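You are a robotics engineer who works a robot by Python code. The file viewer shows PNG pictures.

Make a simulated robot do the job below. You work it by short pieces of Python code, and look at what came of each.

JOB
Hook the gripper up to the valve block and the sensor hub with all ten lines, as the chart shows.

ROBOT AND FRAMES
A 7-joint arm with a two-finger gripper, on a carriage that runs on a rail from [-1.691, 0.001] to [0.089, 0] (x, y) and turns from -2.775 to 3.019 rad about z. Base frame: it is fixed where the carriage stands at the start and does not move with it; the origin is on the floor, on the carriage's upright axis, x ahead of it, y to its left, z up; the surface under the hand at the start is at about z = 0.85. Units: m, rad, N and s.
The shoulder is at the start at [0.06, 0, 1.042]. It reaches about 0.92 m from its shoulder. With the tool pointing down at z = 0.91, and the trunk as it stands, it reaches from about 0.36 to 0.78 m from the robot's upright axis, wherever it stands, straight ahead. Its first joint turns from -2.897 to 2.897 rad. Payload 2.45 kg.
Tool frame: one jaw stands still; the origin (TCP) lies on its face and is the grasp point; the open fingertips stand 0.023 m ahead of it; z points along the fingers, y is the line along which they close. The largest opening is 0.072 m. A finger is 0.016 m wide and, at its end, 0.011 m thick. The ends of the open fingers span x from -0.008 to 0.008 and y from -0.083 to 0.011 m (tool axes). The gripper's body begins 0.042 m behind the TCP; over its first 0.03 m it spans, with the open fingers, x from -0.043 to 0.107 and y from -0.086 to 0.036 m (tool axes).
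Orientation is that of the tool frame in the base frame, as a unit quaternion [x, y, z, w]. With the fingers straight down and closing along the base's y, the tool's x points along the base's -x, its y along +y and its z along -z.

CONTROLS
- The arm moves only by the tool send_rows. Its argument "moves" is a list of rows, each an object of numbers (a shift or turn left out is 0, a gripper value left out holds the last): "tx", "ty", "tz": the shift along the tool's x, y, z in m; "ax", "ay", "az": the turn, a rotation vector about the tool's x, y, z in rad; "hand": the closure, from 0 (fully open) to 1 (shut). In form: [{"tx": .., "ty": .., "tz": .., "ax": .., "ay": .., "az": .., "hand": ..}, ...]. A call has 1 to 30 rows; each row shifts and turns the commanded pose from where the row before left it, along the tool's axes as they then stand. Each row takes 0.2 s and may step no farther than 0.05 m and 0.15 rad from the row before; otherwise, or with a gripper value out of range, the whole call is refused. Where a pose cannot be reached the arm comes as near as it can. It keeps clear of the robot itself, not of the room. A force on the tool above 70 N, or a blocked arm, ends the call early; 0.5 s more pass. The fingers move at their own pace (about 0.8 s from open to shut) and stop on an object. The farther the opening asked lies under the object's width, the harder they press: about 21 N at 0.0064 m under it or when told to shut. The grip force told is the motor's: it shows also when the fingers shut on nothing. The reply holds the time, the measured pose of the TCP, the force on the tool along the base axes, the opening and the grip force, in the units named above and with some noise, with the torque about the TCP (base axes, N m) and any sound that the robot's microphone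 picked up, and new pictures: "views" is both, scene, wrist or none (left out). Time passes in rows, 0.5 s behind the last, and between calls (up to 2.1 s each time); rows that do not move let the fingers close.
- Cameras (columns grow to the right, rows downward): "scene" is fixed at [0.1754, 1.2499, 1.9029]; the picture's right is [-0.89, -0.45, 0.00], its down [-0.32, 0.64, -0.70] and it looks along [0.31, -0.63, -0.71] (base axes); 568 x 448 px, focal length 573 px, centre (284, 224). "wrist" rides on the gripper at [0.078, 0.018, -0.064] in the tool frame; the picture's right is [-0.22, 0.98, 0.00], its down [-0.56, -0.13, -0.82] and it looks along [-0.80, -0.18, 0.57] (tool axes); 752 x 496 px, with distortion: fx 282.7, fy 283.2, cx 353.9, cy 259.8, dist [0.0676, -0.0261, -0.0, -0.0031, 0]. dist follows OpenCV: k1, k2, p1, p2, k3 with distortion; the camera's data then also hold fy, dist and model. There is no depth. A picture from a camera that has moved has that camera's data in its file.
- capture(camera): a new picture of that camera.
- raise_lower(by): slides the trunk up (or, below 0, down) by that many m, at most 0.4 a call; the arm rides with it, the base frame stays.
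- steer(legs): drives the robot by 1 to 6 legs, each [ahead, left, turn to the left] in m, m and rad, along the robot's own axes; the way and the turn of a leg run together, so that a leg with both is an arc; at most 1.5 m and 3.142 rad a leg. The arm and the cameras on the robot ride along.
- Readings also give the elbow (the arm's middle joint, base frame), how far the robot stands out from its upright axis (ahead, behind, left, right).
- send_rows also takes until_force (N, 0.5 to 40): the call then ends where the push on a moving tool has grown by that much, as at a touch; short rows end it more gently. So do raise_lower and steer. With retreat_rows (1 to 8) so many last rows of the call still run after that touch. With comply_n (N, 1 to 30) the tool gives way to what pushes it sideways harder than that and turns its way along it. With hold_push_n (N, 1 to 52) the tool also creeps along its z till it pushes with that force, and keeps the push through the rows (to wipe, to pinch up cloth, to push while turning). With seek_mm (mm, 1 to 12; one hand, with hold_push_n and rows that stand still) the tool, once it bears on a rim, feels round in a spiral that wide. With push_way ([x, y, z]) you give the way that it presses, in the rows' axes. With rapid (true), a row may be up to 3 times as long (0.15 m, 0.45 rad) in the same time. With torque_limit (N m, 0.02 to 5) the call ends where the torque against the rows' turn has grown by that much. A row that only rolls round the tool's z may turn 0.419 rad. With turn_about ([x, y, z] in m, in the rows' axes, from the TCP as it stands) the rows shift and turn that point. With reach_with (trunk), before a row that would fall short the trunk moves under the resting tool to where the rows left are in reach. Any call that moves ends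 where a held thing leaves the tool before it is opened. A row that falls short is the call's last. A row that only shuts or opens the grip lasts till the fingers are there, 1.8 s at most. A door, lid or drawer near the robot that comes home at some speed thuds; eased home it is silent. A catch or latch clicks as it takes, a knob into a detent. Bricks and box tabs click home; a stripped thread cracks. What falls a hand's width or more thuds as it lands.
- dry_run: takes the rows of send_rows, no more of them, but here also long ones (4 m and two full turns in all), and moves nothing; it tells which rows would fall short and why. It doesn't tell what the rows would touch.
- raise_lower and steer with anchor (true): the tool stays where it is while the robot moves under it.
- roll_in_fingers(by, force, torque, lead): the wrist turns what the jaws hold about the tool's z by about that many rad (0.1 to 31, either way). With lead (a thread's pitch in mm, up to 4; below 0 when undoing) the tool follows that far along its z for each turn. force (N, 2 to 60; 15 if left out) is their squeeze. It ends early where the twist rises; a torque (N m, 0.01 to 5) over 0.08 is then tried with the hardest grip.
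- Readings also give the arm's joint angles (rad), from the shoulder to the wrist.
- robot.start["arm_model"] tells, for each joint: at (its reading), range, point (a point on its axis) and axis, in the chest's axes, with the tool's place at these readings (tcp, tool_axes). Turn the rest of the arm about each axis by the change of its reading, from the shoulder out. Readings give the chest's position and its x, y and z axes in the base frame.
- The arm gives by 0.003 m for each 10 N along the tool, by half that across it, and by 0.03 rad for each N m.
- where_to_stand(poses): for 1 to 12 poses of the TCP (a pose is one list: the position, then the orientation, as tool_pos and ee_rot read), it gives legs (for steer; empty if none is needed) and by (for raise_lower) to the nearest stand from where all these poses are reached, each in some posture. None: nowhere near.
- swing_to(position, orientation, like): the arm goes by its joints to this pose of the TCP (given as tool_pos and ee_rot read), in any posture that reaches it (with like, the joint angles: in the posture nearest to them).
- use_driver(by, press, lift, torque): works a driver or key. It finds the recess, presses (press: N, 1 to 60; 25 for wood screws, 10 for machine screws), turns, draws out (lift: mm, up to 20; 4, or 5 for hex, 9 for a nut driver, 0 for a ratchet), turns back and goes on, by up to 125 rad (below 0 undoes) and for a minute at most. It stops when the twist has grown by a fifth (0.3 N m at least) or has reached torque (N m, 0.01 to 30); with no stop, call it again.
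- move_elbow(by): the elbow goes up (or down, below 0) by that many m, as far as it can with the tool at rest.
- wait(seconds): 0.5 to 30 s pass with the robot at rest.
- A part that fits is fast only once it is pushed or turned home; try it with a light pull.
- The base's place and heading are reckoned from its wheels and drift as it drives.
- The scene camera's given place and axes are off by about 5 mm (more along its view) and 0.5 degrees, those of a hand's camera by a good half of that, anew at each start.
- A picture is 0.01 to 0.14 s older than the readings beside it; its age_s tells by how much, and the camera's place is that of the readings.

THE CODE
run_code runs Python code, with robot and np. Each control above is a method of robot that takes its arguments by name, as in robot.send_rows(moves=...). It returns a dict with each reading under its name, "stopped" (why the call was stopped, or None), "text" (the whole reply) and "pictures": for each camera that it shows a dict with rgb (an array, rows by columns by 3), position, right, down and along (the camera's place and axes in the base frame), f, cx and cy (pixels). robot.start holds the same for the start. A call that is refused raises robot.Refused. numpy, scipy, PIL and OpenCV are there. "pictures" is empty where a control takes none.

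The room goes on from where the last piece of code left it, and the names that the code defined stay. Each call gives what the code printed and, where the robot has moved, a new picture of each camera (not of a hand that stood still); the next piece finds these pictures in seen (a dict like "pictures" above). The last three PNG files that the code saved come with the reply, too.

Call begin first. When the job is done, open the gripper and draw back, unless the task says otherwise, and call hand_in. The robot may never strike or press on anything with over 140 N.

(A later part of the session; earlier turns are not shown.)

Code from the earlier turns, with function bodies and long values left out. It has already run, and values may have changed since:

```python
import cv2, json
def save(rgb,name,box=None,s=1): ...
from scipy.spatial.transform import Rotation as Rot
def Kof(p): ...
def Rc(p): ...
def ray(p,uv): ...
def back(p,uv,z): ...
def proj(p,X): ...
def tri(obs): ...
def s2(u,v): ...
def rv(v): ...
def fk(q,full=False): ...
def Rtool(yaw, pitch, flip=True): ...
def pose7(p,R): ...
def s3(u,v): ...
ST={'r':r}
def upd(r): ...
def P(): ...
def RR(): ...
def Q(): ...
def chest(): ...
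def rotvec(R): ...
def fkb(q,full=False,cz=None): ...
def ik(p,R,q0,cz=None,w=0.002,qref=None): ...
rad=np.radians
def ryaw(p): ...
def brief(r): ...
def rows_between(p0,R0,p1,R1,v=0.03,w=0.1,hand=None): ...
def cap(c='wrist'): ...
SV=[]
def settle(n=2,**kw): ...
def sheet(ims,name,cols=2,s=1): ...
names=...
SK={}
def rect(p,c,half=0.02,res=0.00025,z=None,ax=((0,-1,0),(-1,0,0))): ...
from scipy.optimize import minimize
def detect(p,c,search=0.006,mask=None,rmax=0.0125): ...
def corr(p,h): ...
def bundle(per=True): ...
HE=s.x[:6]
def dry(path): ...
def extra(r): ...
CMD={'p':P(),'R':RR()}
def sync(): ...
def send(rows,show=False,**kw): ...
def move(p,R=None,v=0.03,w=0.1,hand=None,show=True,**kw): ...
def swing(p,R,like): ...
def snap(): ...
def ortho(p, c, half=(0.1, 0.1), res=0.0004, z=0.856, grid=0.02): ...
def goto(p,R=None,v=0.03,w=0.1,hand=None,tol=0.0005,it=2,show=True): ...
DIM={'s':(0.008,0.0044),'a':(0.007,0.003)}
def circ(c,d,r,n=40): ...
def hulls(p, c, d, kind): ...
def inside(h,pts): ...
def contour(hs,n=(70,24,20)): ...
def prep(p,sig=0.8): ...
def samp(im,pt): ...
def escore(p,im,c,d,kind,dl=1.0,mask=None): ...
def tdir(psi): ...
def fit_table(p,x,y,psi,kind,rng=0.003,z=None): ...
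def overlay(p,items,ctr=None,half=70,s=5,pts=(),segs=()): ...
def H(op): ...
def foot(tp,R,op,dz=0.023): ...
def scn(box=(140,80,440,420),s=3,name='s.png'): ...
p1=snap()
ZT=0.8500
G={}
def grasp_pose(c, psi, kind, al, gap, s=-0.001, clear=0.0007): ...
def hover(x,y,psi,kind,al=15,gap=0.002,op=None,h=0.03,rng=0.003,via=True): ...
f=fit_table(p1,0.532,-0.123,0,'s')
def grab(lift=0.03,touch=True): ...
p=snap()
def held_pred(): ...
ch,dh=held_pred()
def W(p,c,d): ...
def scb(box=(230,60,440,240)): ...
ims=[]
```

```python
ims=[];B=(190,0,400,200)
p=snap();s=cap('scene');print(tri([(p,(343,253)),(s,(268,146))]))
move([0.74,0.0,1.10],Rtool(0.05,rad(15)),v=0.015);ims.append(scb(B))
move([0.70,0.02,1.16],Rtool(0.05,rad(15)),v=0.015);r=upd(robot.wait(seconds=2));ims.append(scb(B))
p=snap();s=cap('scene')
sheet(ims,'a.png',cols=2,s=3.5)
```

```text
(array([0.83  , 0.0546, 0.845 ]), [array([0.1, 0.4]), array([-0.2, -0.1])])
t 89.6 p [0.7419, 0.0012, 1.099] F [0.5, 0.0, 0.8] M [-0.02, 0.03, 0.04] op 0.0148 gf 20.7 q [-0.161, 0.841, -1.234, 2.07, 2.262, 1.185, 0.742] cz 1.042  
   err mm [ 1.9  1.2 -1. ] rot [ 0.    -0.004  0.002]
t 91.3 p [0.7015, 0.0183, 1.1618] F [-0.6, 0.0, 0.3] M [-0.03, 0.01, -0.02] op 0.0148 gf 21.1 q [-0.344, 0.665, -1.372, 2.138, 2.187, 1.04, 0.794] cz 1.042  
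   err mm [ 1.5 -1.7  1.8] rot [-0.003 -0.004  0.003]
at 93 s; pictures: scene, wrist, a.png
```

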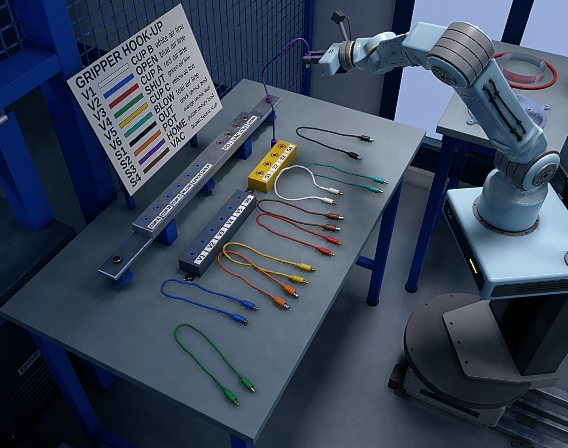

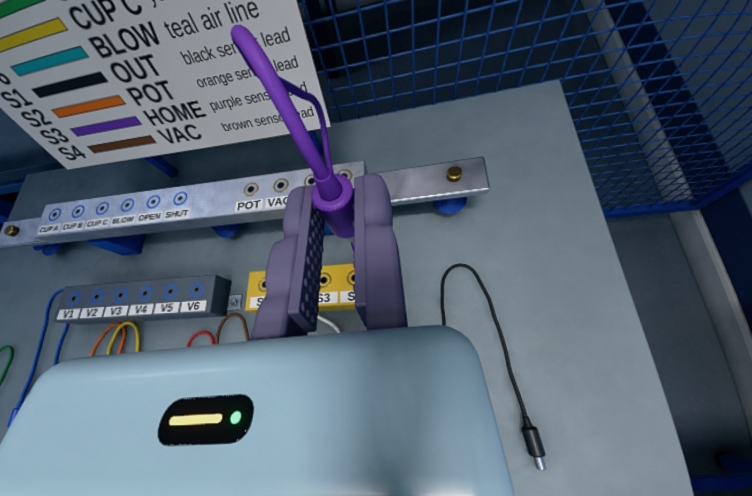

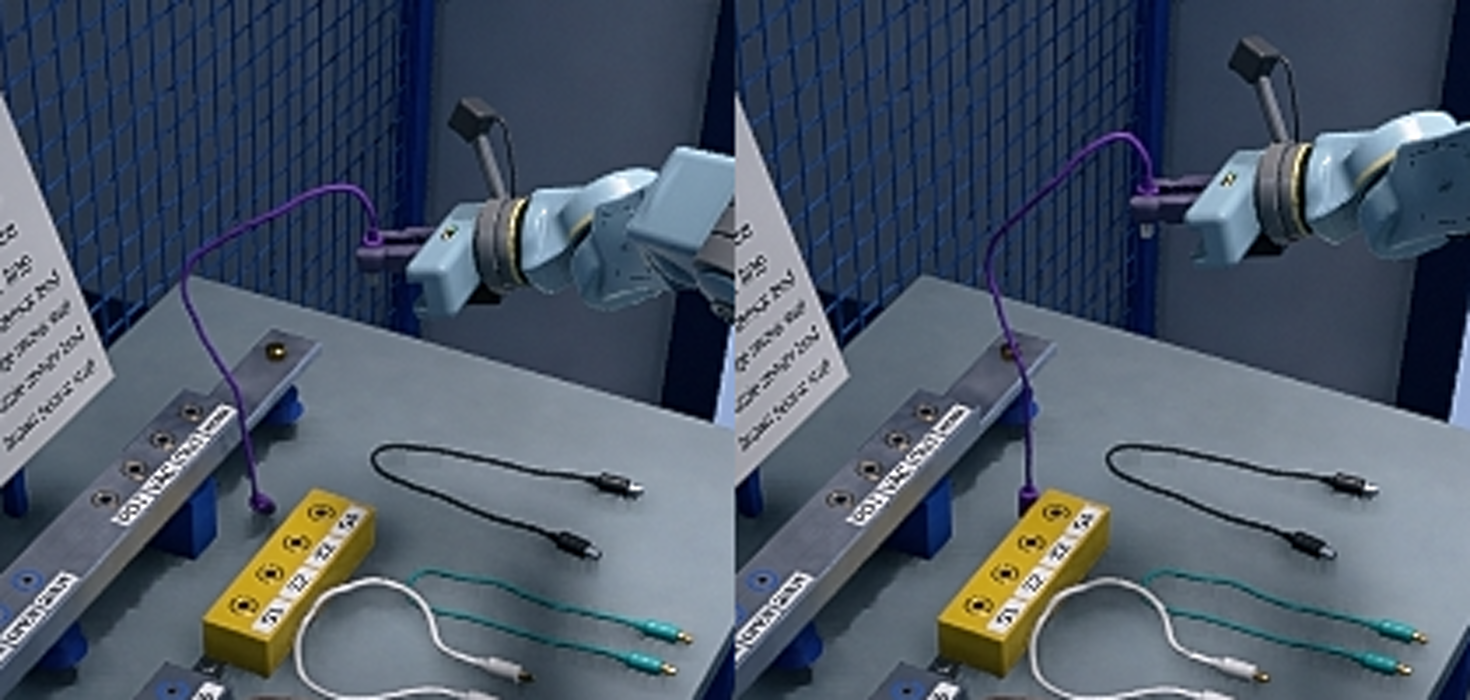

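```python
ims=[];B=(210,0,420,220)
move([0.70,0.0,1.25],Rtool(0.0,rad(15)),v=0.015);ims.append(scb(B))
move([0.62,-0.05,1.25],Rtool(0.0,rad(15)),v=0.01);r=upd(robot.wait(seconds=2));ims.append(scb(B))
p=snap();s=cap('scene')
sheet(ims,'a.png',cols=2,s=3.5)
```

```text
t 95.2 p [0.7014, -0.001, 1.251] F [0.5, 0.3, -0.1] M [0.0, 0.02, -0.03] op 0.0148 gf 20.6 q [-0.431, 0.49, -1.475, 1.984, 2.011, 0.757, 1.049] cz 1.0401  
   err mm [ 1.4 -1.   1. ] rot [-0.001 -0.002  0.004]
t 97.9 p [0.6216, -0.0518, 1.2491] F [0.4, 0.0, -0.3] M [-0.02, 0.05, -0.01] op 0.0148 gf 20.9 q [-0.642, 0.326, -1.751, 2.187, 1.937, 0.833, 0.857] cz 1.0401  
   err mm [ 1.6 -1.8 -0.9] rot [-0.001  0.001  0.004]
at 101 s; pictures: scene, wrist, a.png
```

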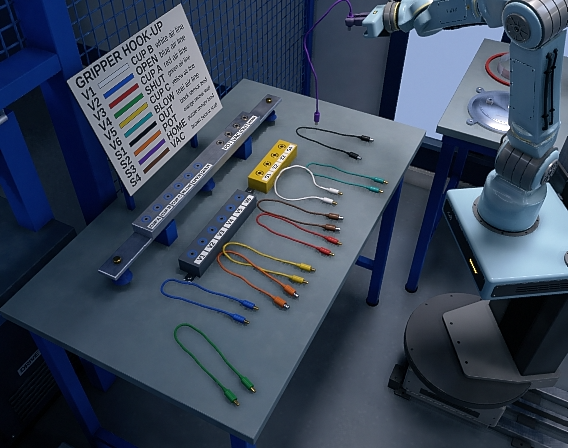

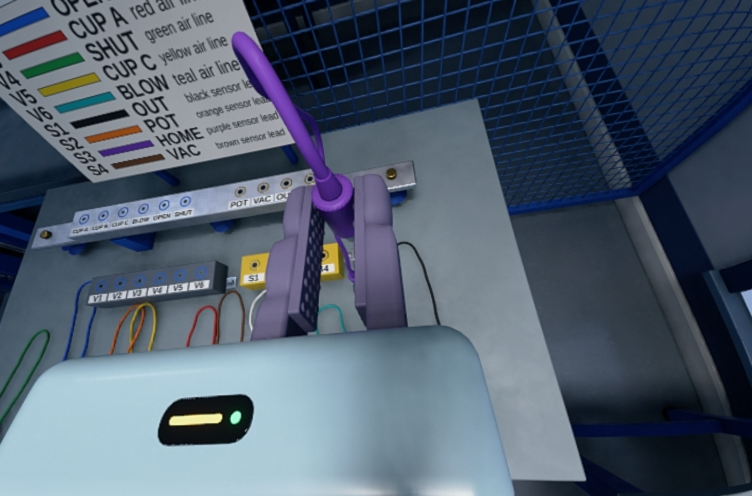

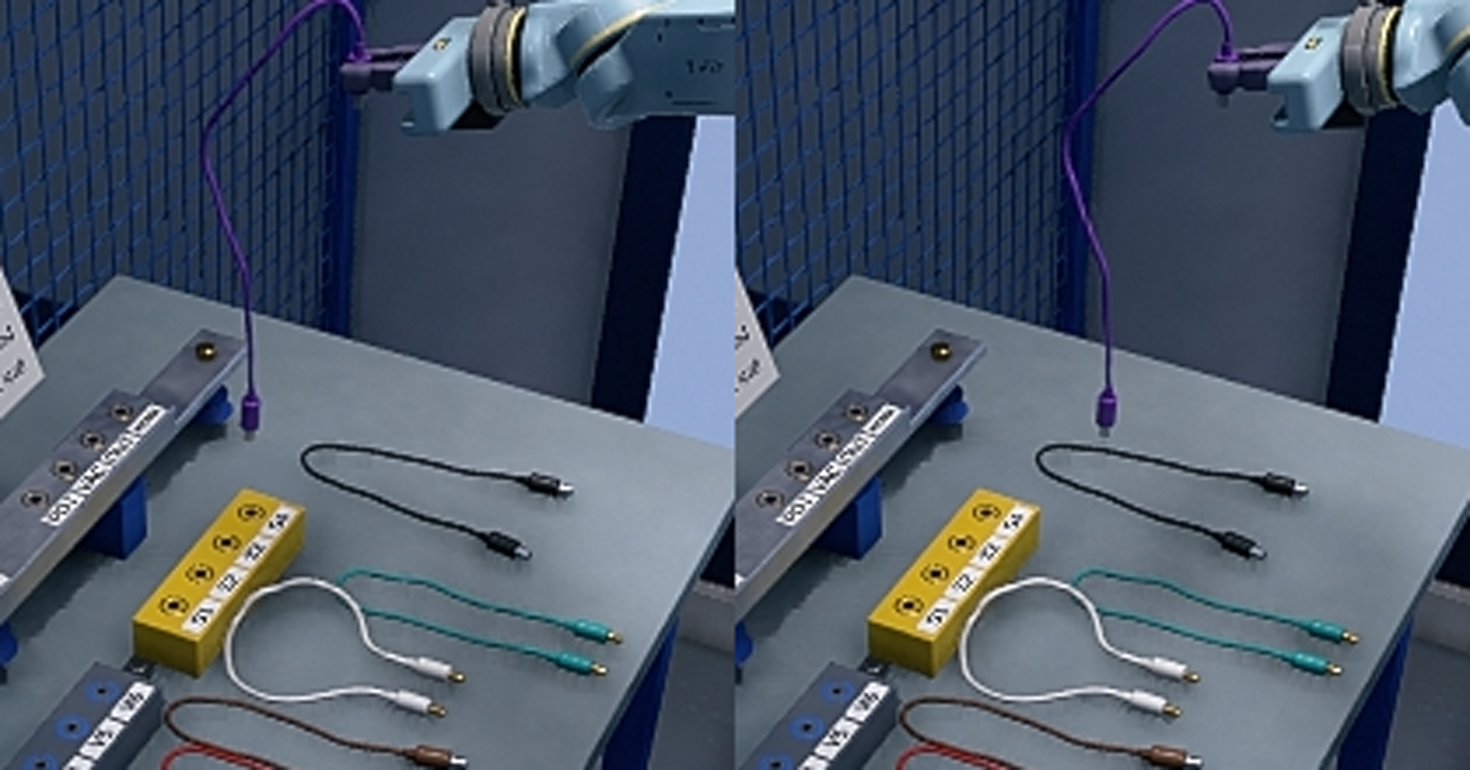

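```python
X,e=tri([(p,(353,277)),(s,(316.5,114))]);print(X,e,X-P())
B=(220,0,440,240);ims=[]
move([0.55,0.0,1.25],Rtool(0.0,rad(55)),v=0.008,w=0.04);r=upd(robot.wait(seconds=1));ims.append(scb(B))
p=snap();s=cap('scene')
sheet(ims,'a.png',cols=1,s=3.5)
```

```text
[0.6944 0.0096 0.9718] [array([-0.5, -1.8]), array([0.8, 0.4])] [ 0.0727  0.0612 -0.2774]
t 104.5 p [0.5513, -0.0002, 1.2498] F [0.7, -0.8, 0.0] M [-0.02, 0.01, 0.02] op 0.0148 gf 21.1 q [-0.86, 0.489, -2.053, 1.96, 0.576, 1.18, 1.93] cz 1.04  
   err mm [ 1.3 -0.2 -0.2] rot [-0.001  0.     0.002]
at 106 s; pictures: scene, wrist, a.png
```

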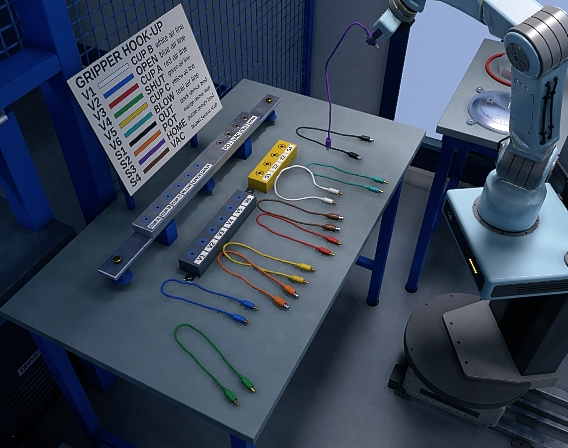

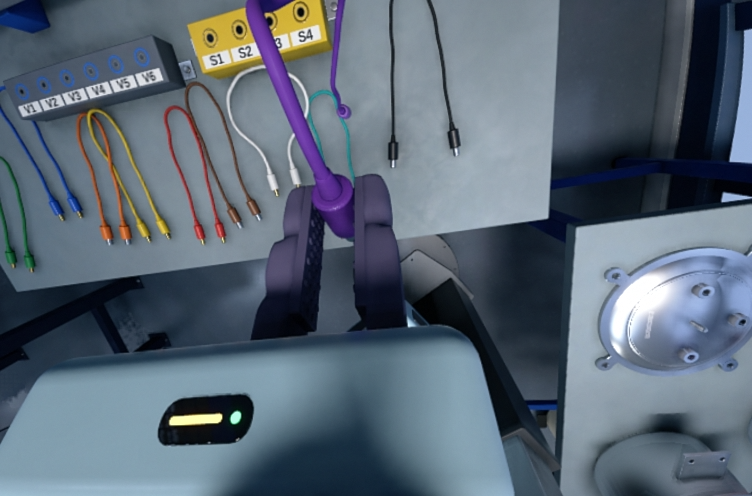

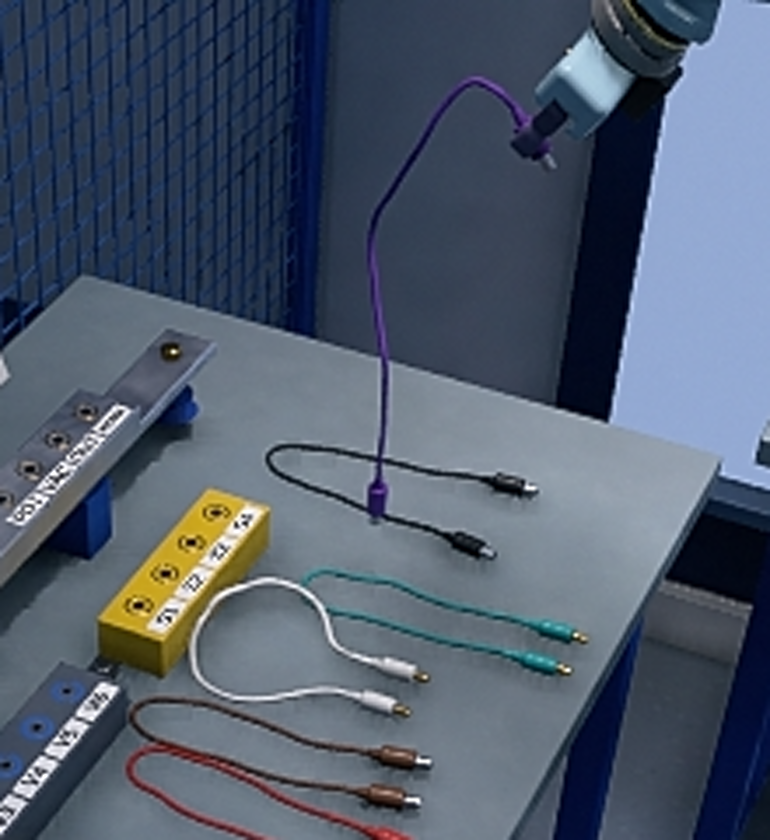

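```python
X,e=tri([(p,(344,110)),(s,(327.5,142))]);print(X,e,X-P())
ims=[]
move([0.53,-0.03,1.22],Rtool(0.0,rad(55)),v=0.006,w=0.04,show=False)
for pp,pit in [([0.55,-0.03,1.18],55),([0.61,-0.02,1.14],45),([0.68,0.02,1.11],30),([0.75,0.06,1.08],15)]:
    move(pp,Rtool(0.0,rad(pit)),v=0.005,w=0.03,show=False);ims.append(scb(B))
sheet(ims,'a.png',cols=2,s=2.6);brief(ST['r'])
```

```text
[0.6438 0.0405 0.9132] [array([-0.8, -1.9]), array([0.8, 0.2])] [ 0.0925  0.0407 -0.3365]
t 122.5 p [0.7504, 0.0607, 1.0811] F [0.9, 0.2, -0.4] M [0.0, 0.04, 0.01] op 0.0148 gf 20.5 q [-0.312, 0.939, -1.264, 2.054, 2.445, 1.028, 0.85] cz 1.0401
at 123 s; pictures: scene, wrist, a.png
```

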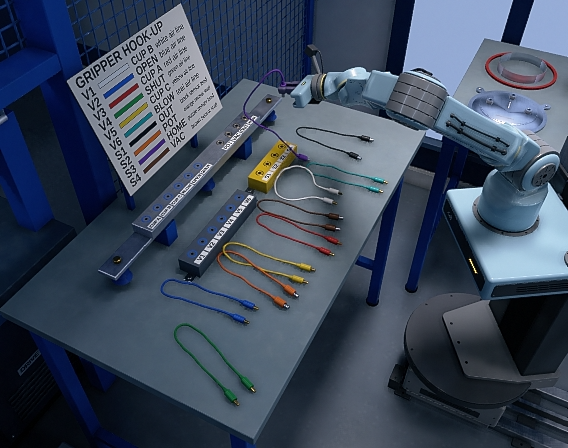

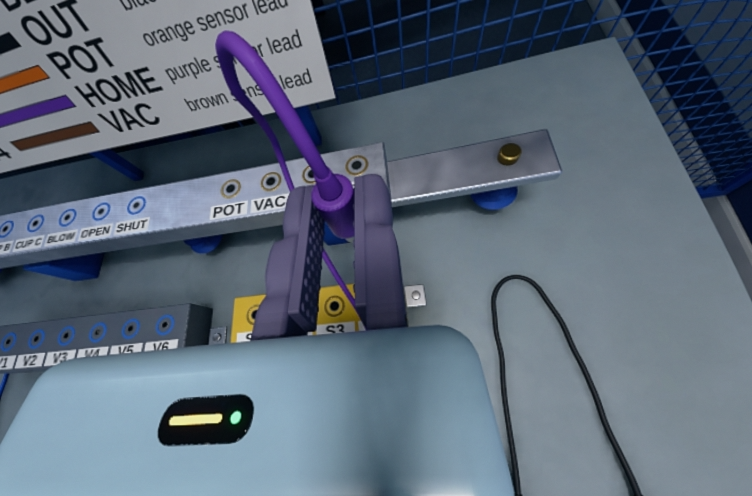

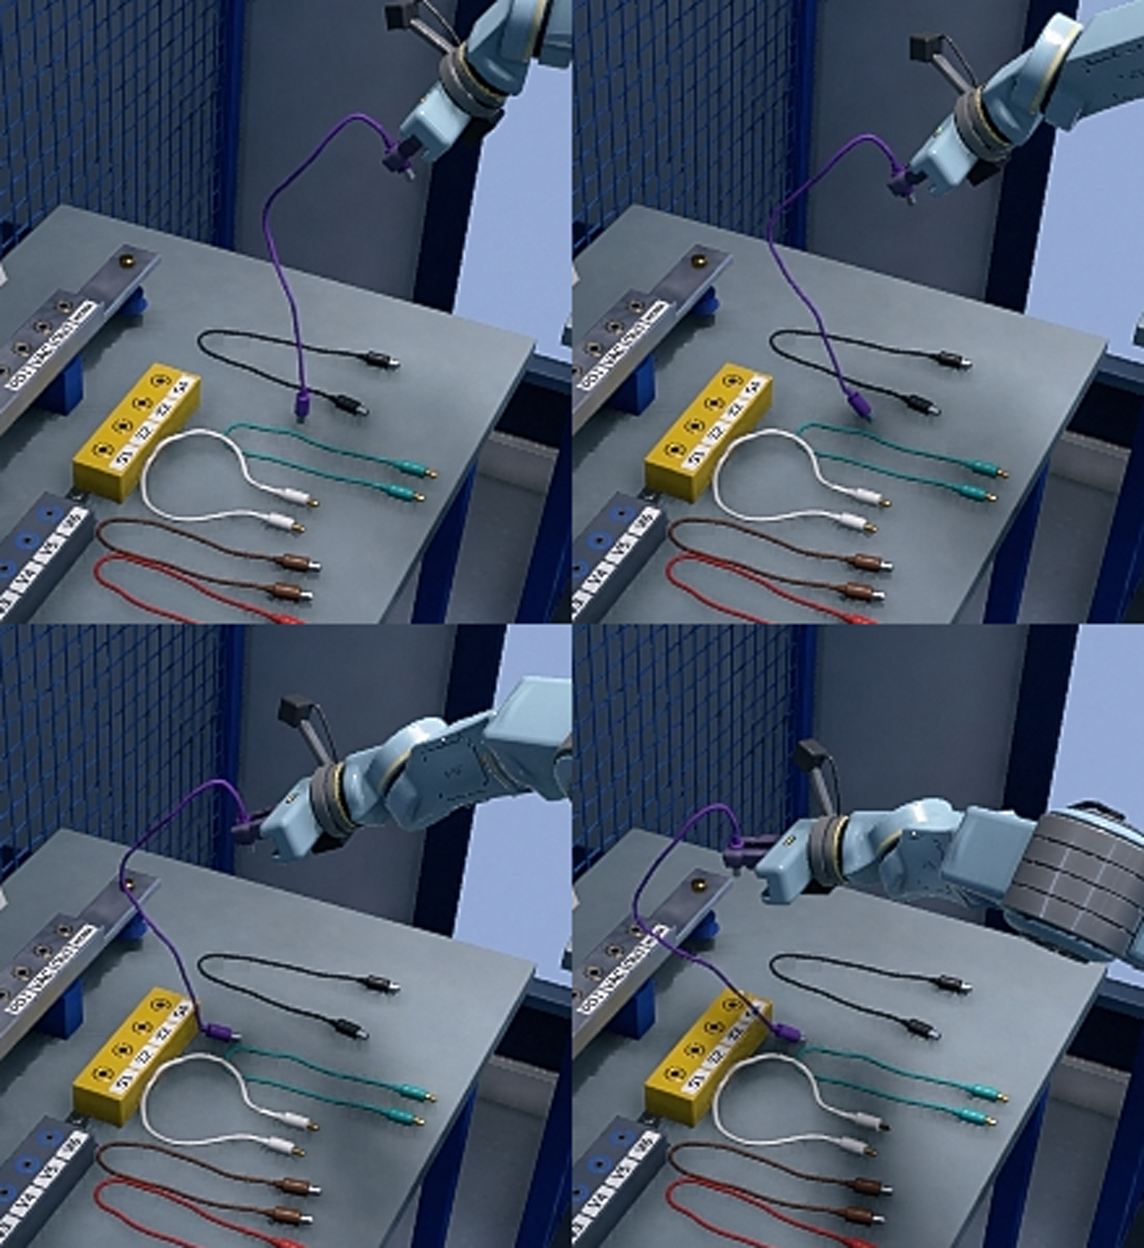

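```python
FM=np.zeros((496,752),np.uint8)
cv2.fillPoly(FM,[np.array([(353,176),(372,172),(386,178),(394,220),(410,330),(353,330)])],1)
def dvec(b): return np.array([-np.cos(b),0,np.sin(b)])
def fit_hand(ps,c0,b0,kind,fixb=False):
    ims=[prep(p,0.7) for p in ps];sc=np.array([0.001,0.0005,0.001,0.03])
    def f(u):
        c=c0+u[:3]*sc[:3];b=b0+(0 if fixb else u[3]*sc[3])
        return -np.mean([escore(p,im,*W(p,c,dvec(b)),kind,mask=FM) for p,im in zip(ps,ims)])+0.01*(u[0]**2+u[1]**2+u[2]**2+u[3]**2)
    best=min((minimize(f,u0,method='Nelder-Mead',options=dict(xatol=0.02,fatol=1e-3,initial_simplex=u0+np.r_[np.zeros((1,4)),np.eye(4)])) for u0 in [np.zeros(4),np.array([1,0,1,0.]),np.array([-1,0,-1,0.])]),key=lambda o:o.fun)
    u=best.x
    return c0+u[:3]*sc[:3],b0+(0 if fixb else u[3]*sc[3]),-best.fun
b0=np.arcsin(dh[2])
p=snap()
for pp in (SV[-2],SV[-3],p): 
    c,b,sc=fit_hand([pp],ch,b0,'s');print(c,np.degrees(b),sc)
c,b,sc=fit_hand(SV[-3:],ch,b0,'s');print(c,np.degrees(b),sc)
sheet([overlay(pp,[(*W(pp,c,dvec(b)),'s')],half=50,s=6) for pp in SV[-3:]],'a.png',cols=3)
def ins_pose(n,c,b,yaw,h):
    # tool pose with the plug upright, its tip h above socket n
    R=Rtool(yaw,b);tip=c+0.025*dvec(b)
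    return SK[n]+[0,0,h]-R@tip,R
HELD=dict(c=c,b=b,kind='s')
tp,R=ins_pose('S3',c,b,0.14,0.07);move(tp,R,v=0.006);ims=[scb(B)]
tp,R=ins_pose('S3',c,b,0.14,0.025);move(tp,R,v=0.006);ims.append(scb(B))
sheet([i[60:] for i in ims],'b.png',cols=2,s=3.5)
```

```text
[-0.0016 -0.0058  0.017 ] 15.774822981863242 8.86046675293105
[-0.0008 -0.0073  0.0152] 16.61502228817742 7.846337347683194
[-0.0038 -0.0057  0.0169] 15.215504090566702 7.432168026718851
[-0.0035 -0.0059  0.0177] 17.067463956357145 5.6794244879176325
t 126.8 p [0.748, 0.1162, 0.9926] F [-0.8, -0.8, -0.6] M [0.0, 0.01, 0.03] op 0.0148 gf 21.0 q [-0.323, 1.101, -1.152, 2.07, 2.506, 1.22, 0.75] cz 1.0398  
   err mm [-1.1  2.5  0. ] rot [0.001 0.001 0.004]
t 128.7 p [0.7489, 0.1141, 0.9468] F [-0.2, -0.2, -0.4] M [-0.06, -0.05, -0.01] op 0.0148 gf 21.5 q [-0.302, 1.21, -1.105, 2.061, 2.585, 1.29, 0.721] cz 1.0438  
   err mm [-0.2  0.4 -0.8] rot [-0.003  0.001  0.006]
at 129 s; pictures: scene, wrist, a.png, b.png
```

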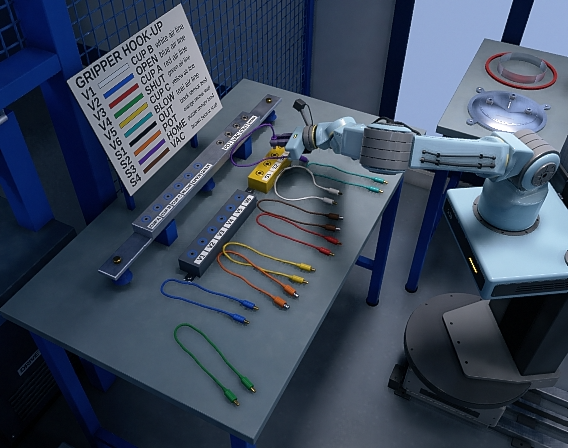

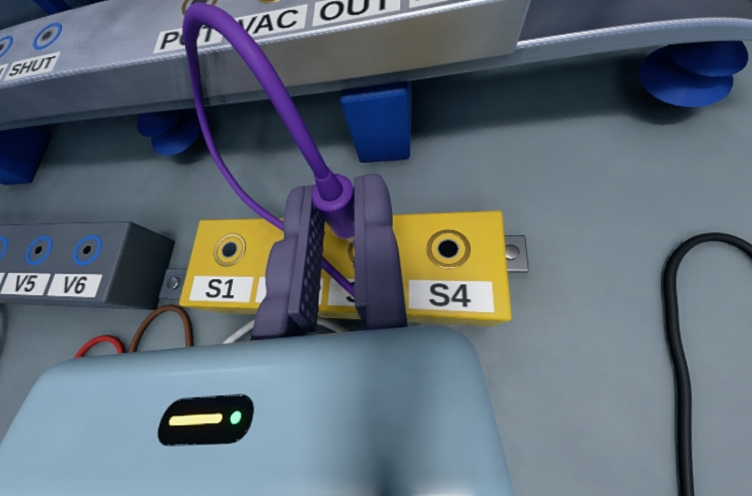

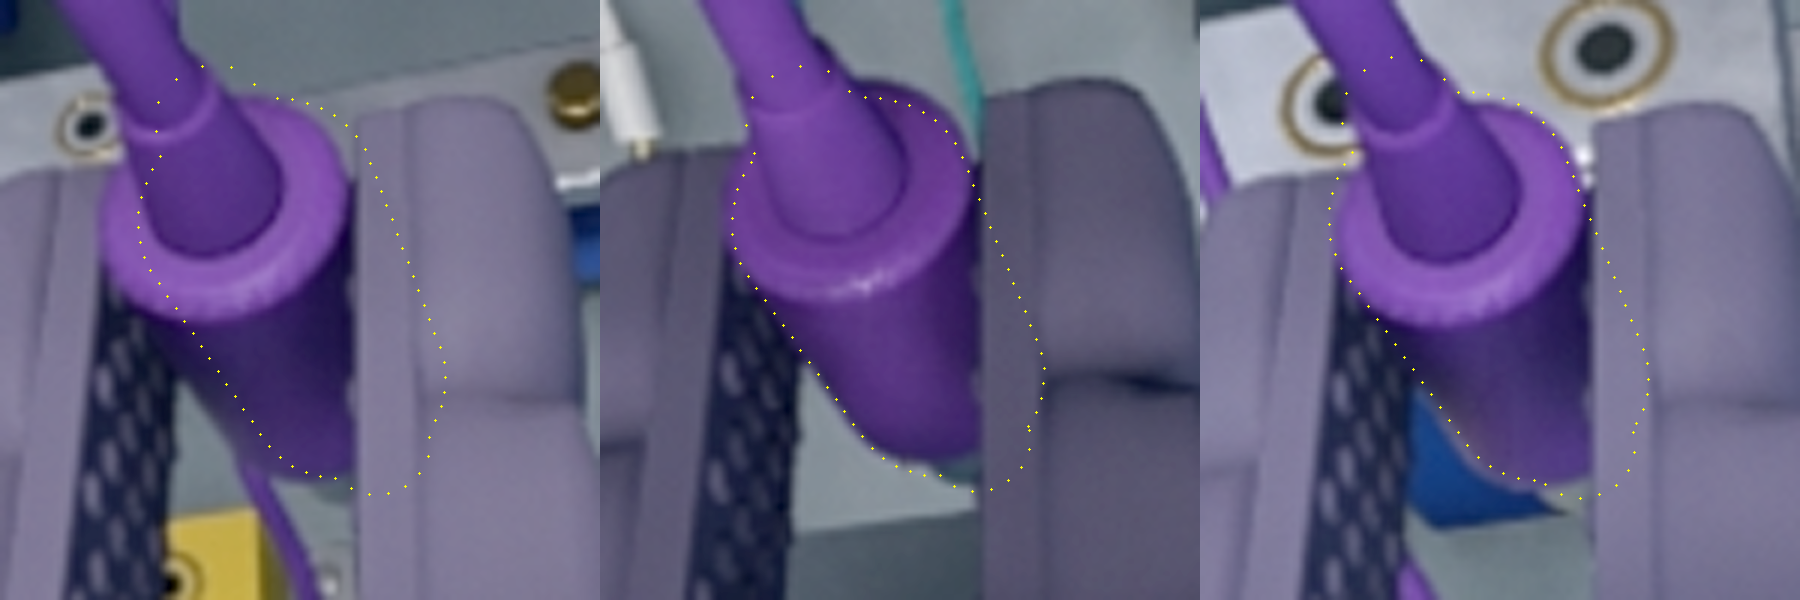

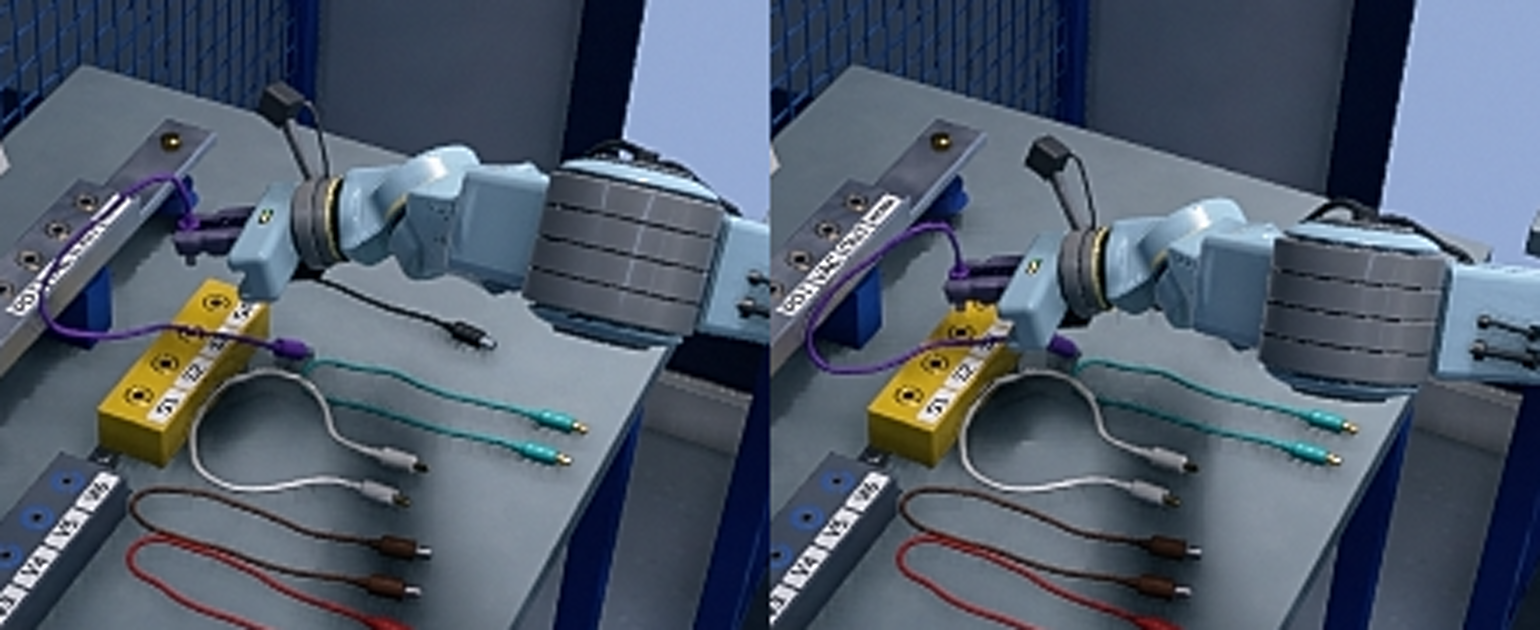

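```python
cs=np.array([q['tR'].T@(q['position']-q['tp']) for q in SV[15:]]);Rs=Rot.from_matrix([q['tR'].T@Rot.from_matrix(Rc(q)).as_matrix() for q in SV[15:]])
print(np.median(cs,0),cs.std(0))
CT=np.median(cs,0);RT=Rs.mean().as_matrix();print(RT,(Rs*Rs.mean().inv()).as_rotvec().std(0))
def fixp(p):
    p['tR']=Rot.from_matrix(Rc(p)).as_matrix()@RT.T;p['tp']=p['position']-p['tR']@CT;return p
def snap():
    p=fixp(corr(cap(),HE));p['q']=Q();SV.append(p);return p
for q in SV[15:]: fixp(q)
p=snap()
for pp in SV[-4:]: 
    c,b,sc=fit_hand([pp],ch,b0,'s');print(c,np.degrees(b),sc)
c,b,sc=fit_hand(SV[-4:],ch,b0,'s');print(c,np.degrees(b),sc)
sheet([overlay(pp,[(*W(pp,c,dvec(b)),'s')],half=50,s=6) for pp in SV[-3:]],'a.png',cols=3)
for n in ['S1','S4']:
    d=detect(p,SK[n]);print(n,None if d is None else ((d[2]-SK[n])*1000).round(2))
save(ortho(p,SK['S3'],(0.05,0.09),0.0002,z=0.8915,grid=0.01),'b.png')
```

```text
[ 0.0763  0.0167 -0.0656] [0.0007 0.0005 0.001 ]
[[-0.2201 -0.5603 -0.7985]
 [ 0.9755 -0.1265 -0.1801]
 [-0.0001 -0.8186  0.5744]] [0.0018 0.0014 0.0013]
[-0.002  -0.0066  0.0166] 15.650115963574956 7.813443098779045
[-0.0014 -0.0063  0.0158] 16.50261136033899 8.946677063531434
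[-0.0021 -0.0067  0.0166] 14.813247897004818 7.575642928100665
[-0.0019 -0.0065  0.0165] 15.564980906562454 8.776042122694838
[-0.0019 -0.0066  0.0164] 15.621308060287928 8.230640119920013
S1 [0.61 0.29 0.  ]
S4 [ 0.62 -0.09  0.  ]
at 129 s; pictures: a.png, b.png
```

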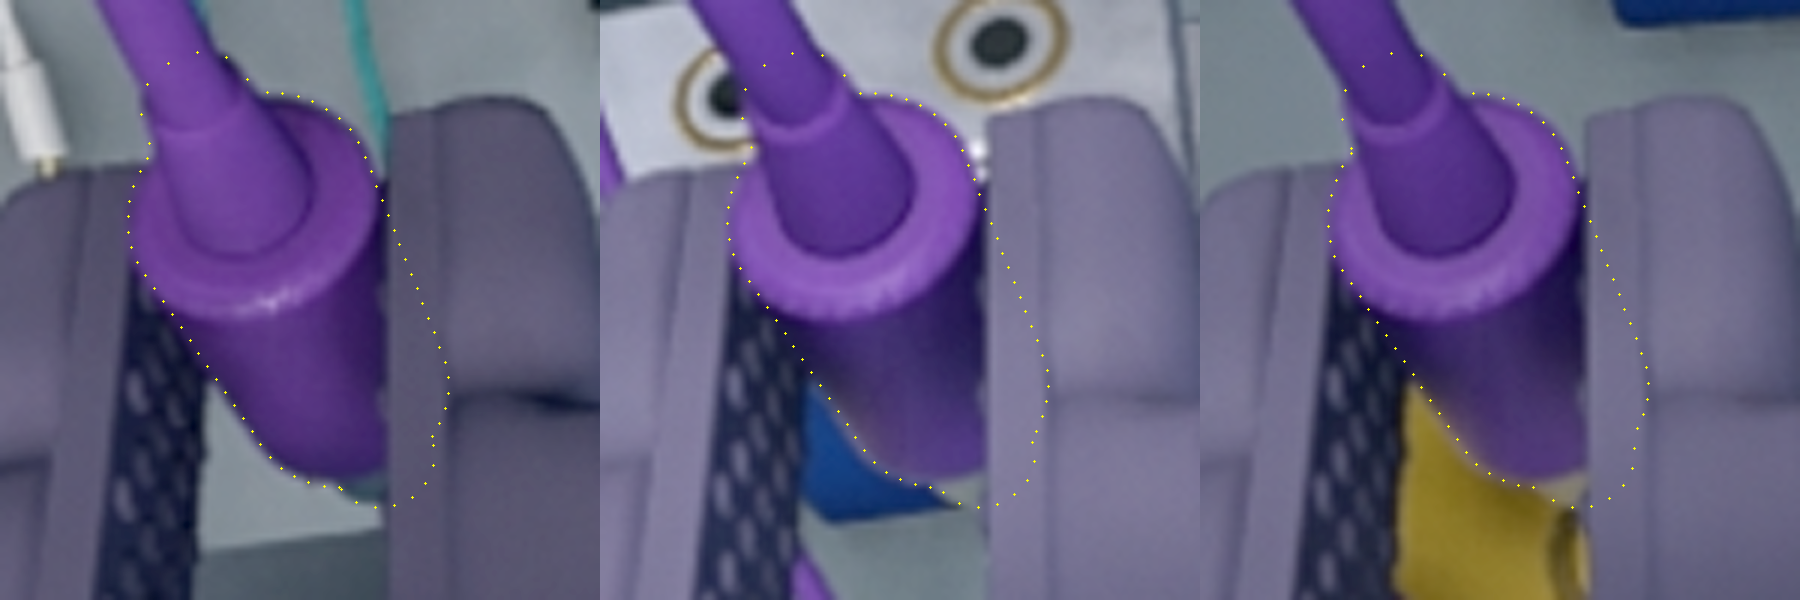

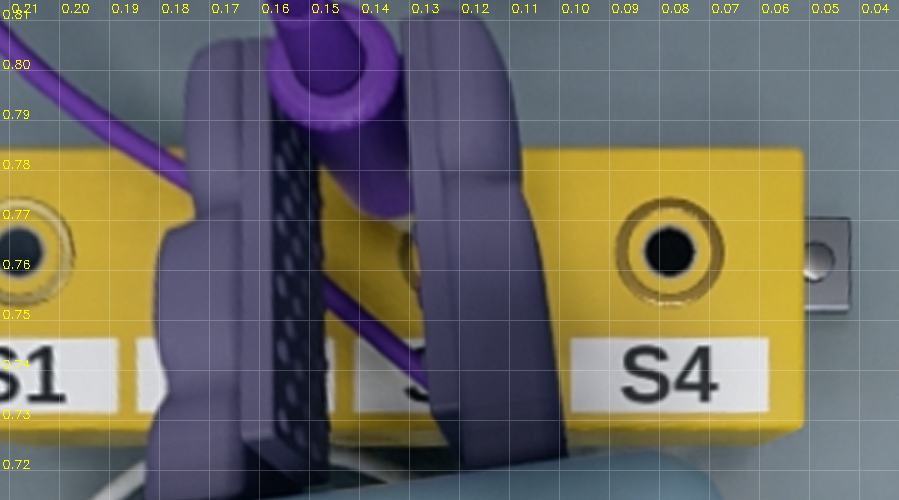

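```python
HM2=np.zeros((496,752),np.uint8)
cv2.fillPoly(HM2,[np.array([(0,430),(35,365),(72,350),(248,334),(266,245),(284,187),(312,172),(386,170),(402,240),(410,322),(460,325),(485,360),(518,496),(0,496)])],1)
HELD=dict(c=c,b=b,kind='s')
DONE={}
def sock_off(p,n,verbose=False):
    ds=[];ws=[]
    for m in names:
        dist=np.linalg.norm(SK[m]-SK[n])
        if dist>0.14 or m in DONE or abs(SK[m][0]-SK[n][0])>0.05: continue
        d=detect(p,SK[m],0.003,HM2)
        if d is not None and d[1]<0.3: ds.append(d[2]-SK[m]);ws.append(1/(0.03+dist)**2)
        if verbose: print(m,None if d is None else (((d[2]-SK[m])*1000).round(1),round(d[1],2)))
    if not ds: return np.zeros(3),0
    return np.average(ds,0,ws),len(ds)
def tip_of(p):
    c,d=W(p,HELD['c'],dvec(HELD['b']));return c+0.025*d,d
def align(n,h=0.004,its=3,off=(0,0)):
    for i in range(its):
        p=snap();dl,k=sock_off(p,n);tip,d=tip_of(p)
        e=SK[n]+dl+[off[0],off[1],h]-tip
        a=np.cross(d,[0,0,-1.])
        print('align',n,'e mm',(e*1000).round(1),'tilt',np.degrees(a).round(1),'rings',k,(dl*1000).round(1))
        if np.linalg.norm(e[:2])<0.0004 and abs(e[2])<0.0015 and np.linalg.norm(a)<0.012: break
        Rn=rv(a)@CMD['R'];lever=CMD['R']@(HELD['c']+0.025*dvec(HELD['b']))
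        move(CMD['p']+e+lever-rv(a)@lever,Rn,v=0.005,show=False)
    G['dl']=dl
    return p
def depth(n):
    p=snap();tip,d=tip_of(p);e=tip-SK[n]-G['dl']
    print('   tip rel mm',(e*1000).round(1),'F',ST['r']['wrist_force'],'op',ST['r']['opening']);return -e[2]
tp,R=ins_pose('S3',c,b,0.14,0.005);move(tp,R,v=0.005)
p=align('S3');save(p['rgb'],'a.png',(220,130,500,330),4)
r=move(CMD['p']+[0,0,-0.018],v=0.002,until_force=5);depth('S3')
```

```text
t 130.1 p [0.7488, 0.1137, 0.9255] F [-0.3, -0.8, 0.4] M [-0.01, -0.02, -0.01] op 0.0148 gf 21.3 q [-0.291, 1.267, -1.079, 2.051, 2.641, 1.33, 0.693] cz 1.0437  
   err mm [-0.9  0.5  0.3] rot [ 0.    -0.008 -0.   ]
align S3 e mm [-0.  -1.2 -0.1] tilt [-0.1 -0.3 -0. ] rings 2 [-0.7  0.1  0. ]
align S3 e mm [ 0.9  0.7 -1.1] tilt [-0.2  0.1  0. ] rings 2 [ 0.1 -0.2  0. ]
align S3 e mm [-0.5 -0.  -1.7] tilt [-0.2  0.1  0. ] rings 2 [0.9 0.4 0. ]
   >> stopped in row 3: the force on the tool changed by as much as was asked; the commanded pose now lies on the row's line, as far along as the tool got
t 132.8 p [0.7511, 0.1125, 0.9223] F [-0.3, 0.3, 1.0] M [-0.01, 0.02, 0.0] op 0.0148 gf 21.1 q [-0.291, 1.278, -1.075, 2.049, 2.66, 1.337, 0.681] cz 1.0437 STOP: stopped in row 3: the force on the tool changed by as much as was asked; the commanded pose now lies on the row's line, as far along as the tool got
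t 132.8 p [0.7511, 0.1125, 0.9223] F [-0.3, 0.3, 1.0] M [-0.01, 0.02, 0.0] op 0.0148 gf 21.1 q [-0.291, 1.278, -1.075, 2.049, 2.66, 1.337, 0.681] cz 1.0437 STOP: stopped in row 3: the force on the tool changed by as much as was asked; the commanded pose now lies on the row's line, as far along as the tool got
   err mm [ 1.  -0.4 17.9] rot [-0.002  0.001  0.001]
   tip rel mm [-0.4 -0.1  1.7] F [-0.3, 0.3, 1.0] op 0.0148
at 133 s; pictures: scene, wrist, a.png
```

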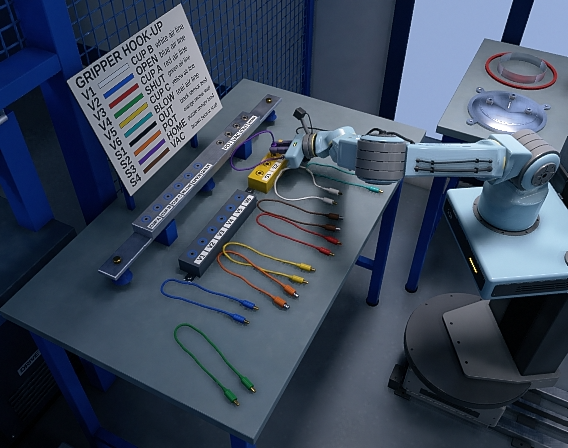

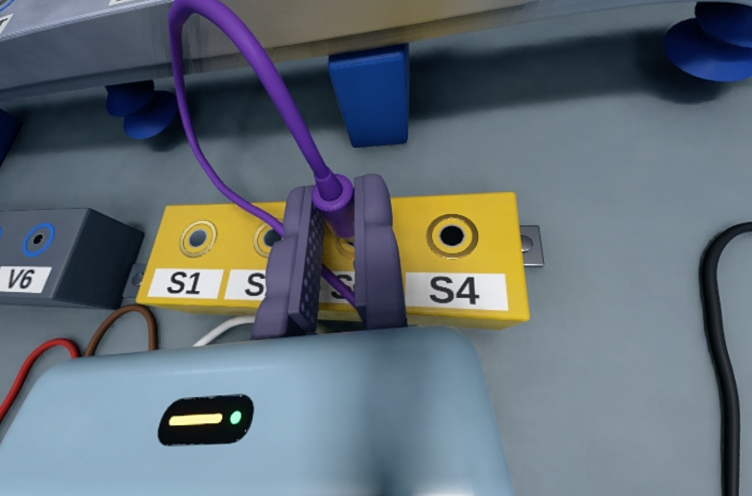

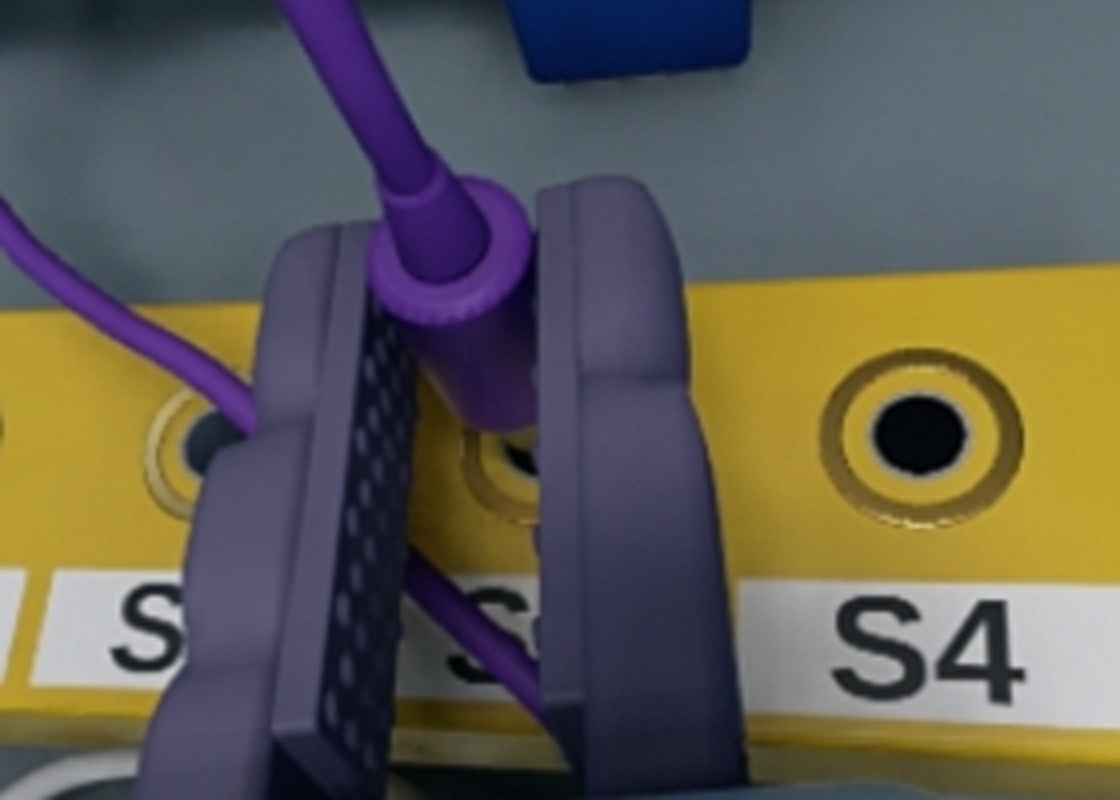

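```python
def seek(n,F=15,mm=3,rows=5):
    pw=RR().T@[0,0,-1.]
    p0=P()
    r=send([dict(tx=0.0)]*rows,hold_push_n=F,seek_mm=mm,push_way=[float(x) for x in pw],show=True)
    print('   moved mm',((P()-p0)*1000).round(1));return depth(n)
seek('S3');save(SV[-1]['rgb'],'a.png',(220,130,500,330),4)
```

```text
>> the tool went since the first touch: [-0.0019, -0.0018, -0.0122]
   >> heard: snap
   >> stopped in row 5: it sank and bears again, or is held from two sides; the commanded pose is now the measured one
t 137.3 p [0.7485, 0.1125, 0.9101] F [-1.4, -0.9, 3.3] M [0.01, 0.01, 0.05] op 0.0148 gf 21.5 q [-0.284, 1.311, -1.054, 2.049, 2.704, 1.377, 0.658] cz 1.0436 STOP: stopped in row 5: it sank and bears again, or is held from two sides; the commanded pose is now the measured one
   moved mm [ -2.6   0.  -12.2]
   tip rel mm [-0.9 -0.7 -9.8] F [-1.4, -0.9, 3.3] op 0.0148
at 137 s; pictures: scene, wrist, a.png
```

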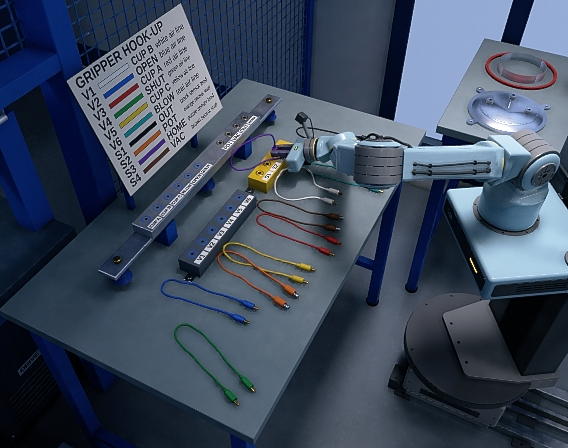

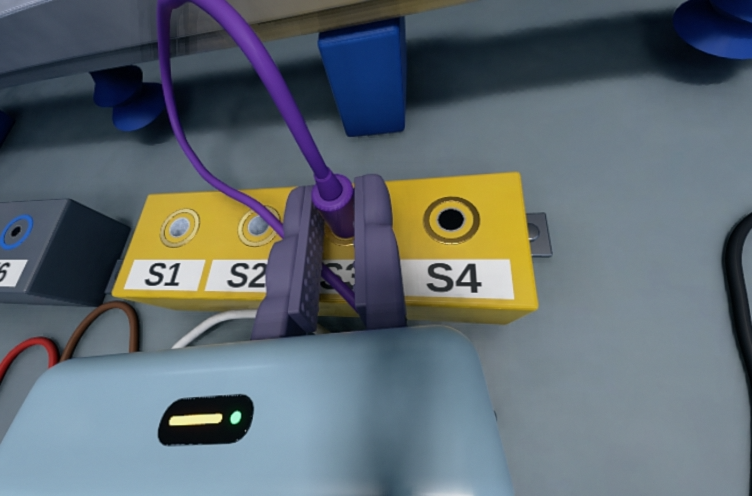

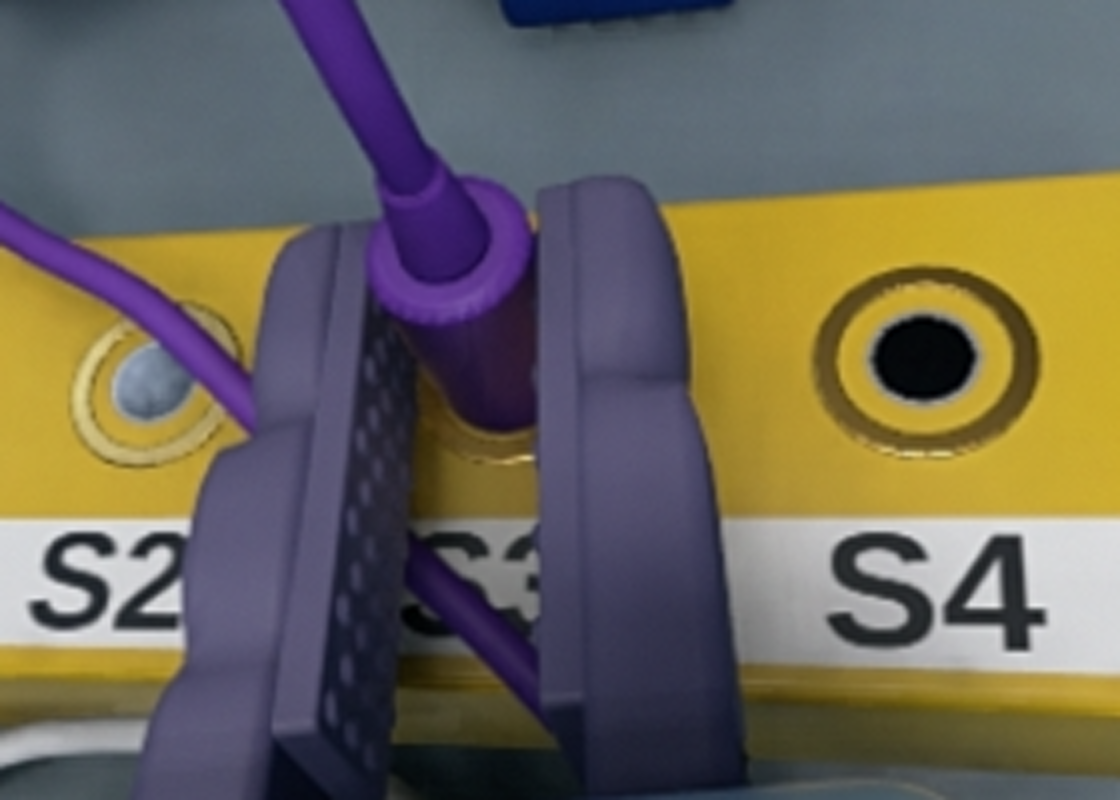

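```python
def tug(F=3):
    p0=P();f0=np.array(ST['r']['wrist_force'])
    r=move(CMD['p']+[0,0,0.004],v=0.001,until_force=F+max(0,f0[2]),show=False)
    print('   tug: rose mm',round((P()-p0)[2]*1000,1),'F',r['wrist_force'],'held' if r['stopped'] else 'NOT HELD')
    return r
def release(n,back=0.045,up=0.02):
    r=send([dict(hand=H(2*DIM[HELD['kind']][0]+0.007))])
    move(CMD['p']+CMD['R'][:,1]*0.003,show=False)
    move(CMD['p']-CMD['R'][:,2]*back+[0,0,up],v=0.008,until_force=8)
tug()
release('S3');DONE['S3']='purple'
p1=snap()
move(CMD['p']+[-0.04,-0.02,0.06],Rtool(0.1,rad(50)),hand=H(0.05));p2=snap()
save(p1['rgb'],'a.png',s=1.5);scn((200,90,400,230),5);
```

```text
>> stopped in row 5: the force on the tool changed by as much as was asked; the commanded pose now lies on the row's line, as far along as the tool got
t 138.7 p [0.7486, 0.1125, 0.9102] F [-1.9, -1.7, -1.2] M [-0.09, 0.07, 0.0] op 0.0148 gf 21.6 q [-0.284, 1.309, -1.052, 2.049, 2.702, 1.374, 0.656] cz 1.0438 STOP: stopped in row 5: the force on the tool changed by as much as was asked; the commanded pose now lies on the row's line, as far along as the tool got
   tug: rose mm 0.1 F [-1.9, -1.7, -1.2] held
t 142.8 p [0.7071, 0.1033, 0.9399] F [-0.3, -0.1, -0.2] M [0.03, 0.03, 0.02] op 0.0216 gf 0.1 q [-0.332, 1.236, -1.098, 2.211, 2.609, 1.485, 0.613] cz 1.0437  
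   err mm [ 1.4 -0.5 -1.3] rot [0. 0. 0.]
t 144.7 p [0.6659, 0.0825, 1.0009] F [-0.5, -0.7, -0.2] M [0.0, 0.02, 0.01] op 0.0497 gf 0.1 q [-0.304, 0.733, -1.103, 2.133, 1.726, 0.73, 1.297] cz 1.0421  
   err mm [ 0.2 -1.3 -0.3] rot [ 0.002  0.005 -0.001]
at 145 s; pictures: scene, wrist, a.png, s.png
```

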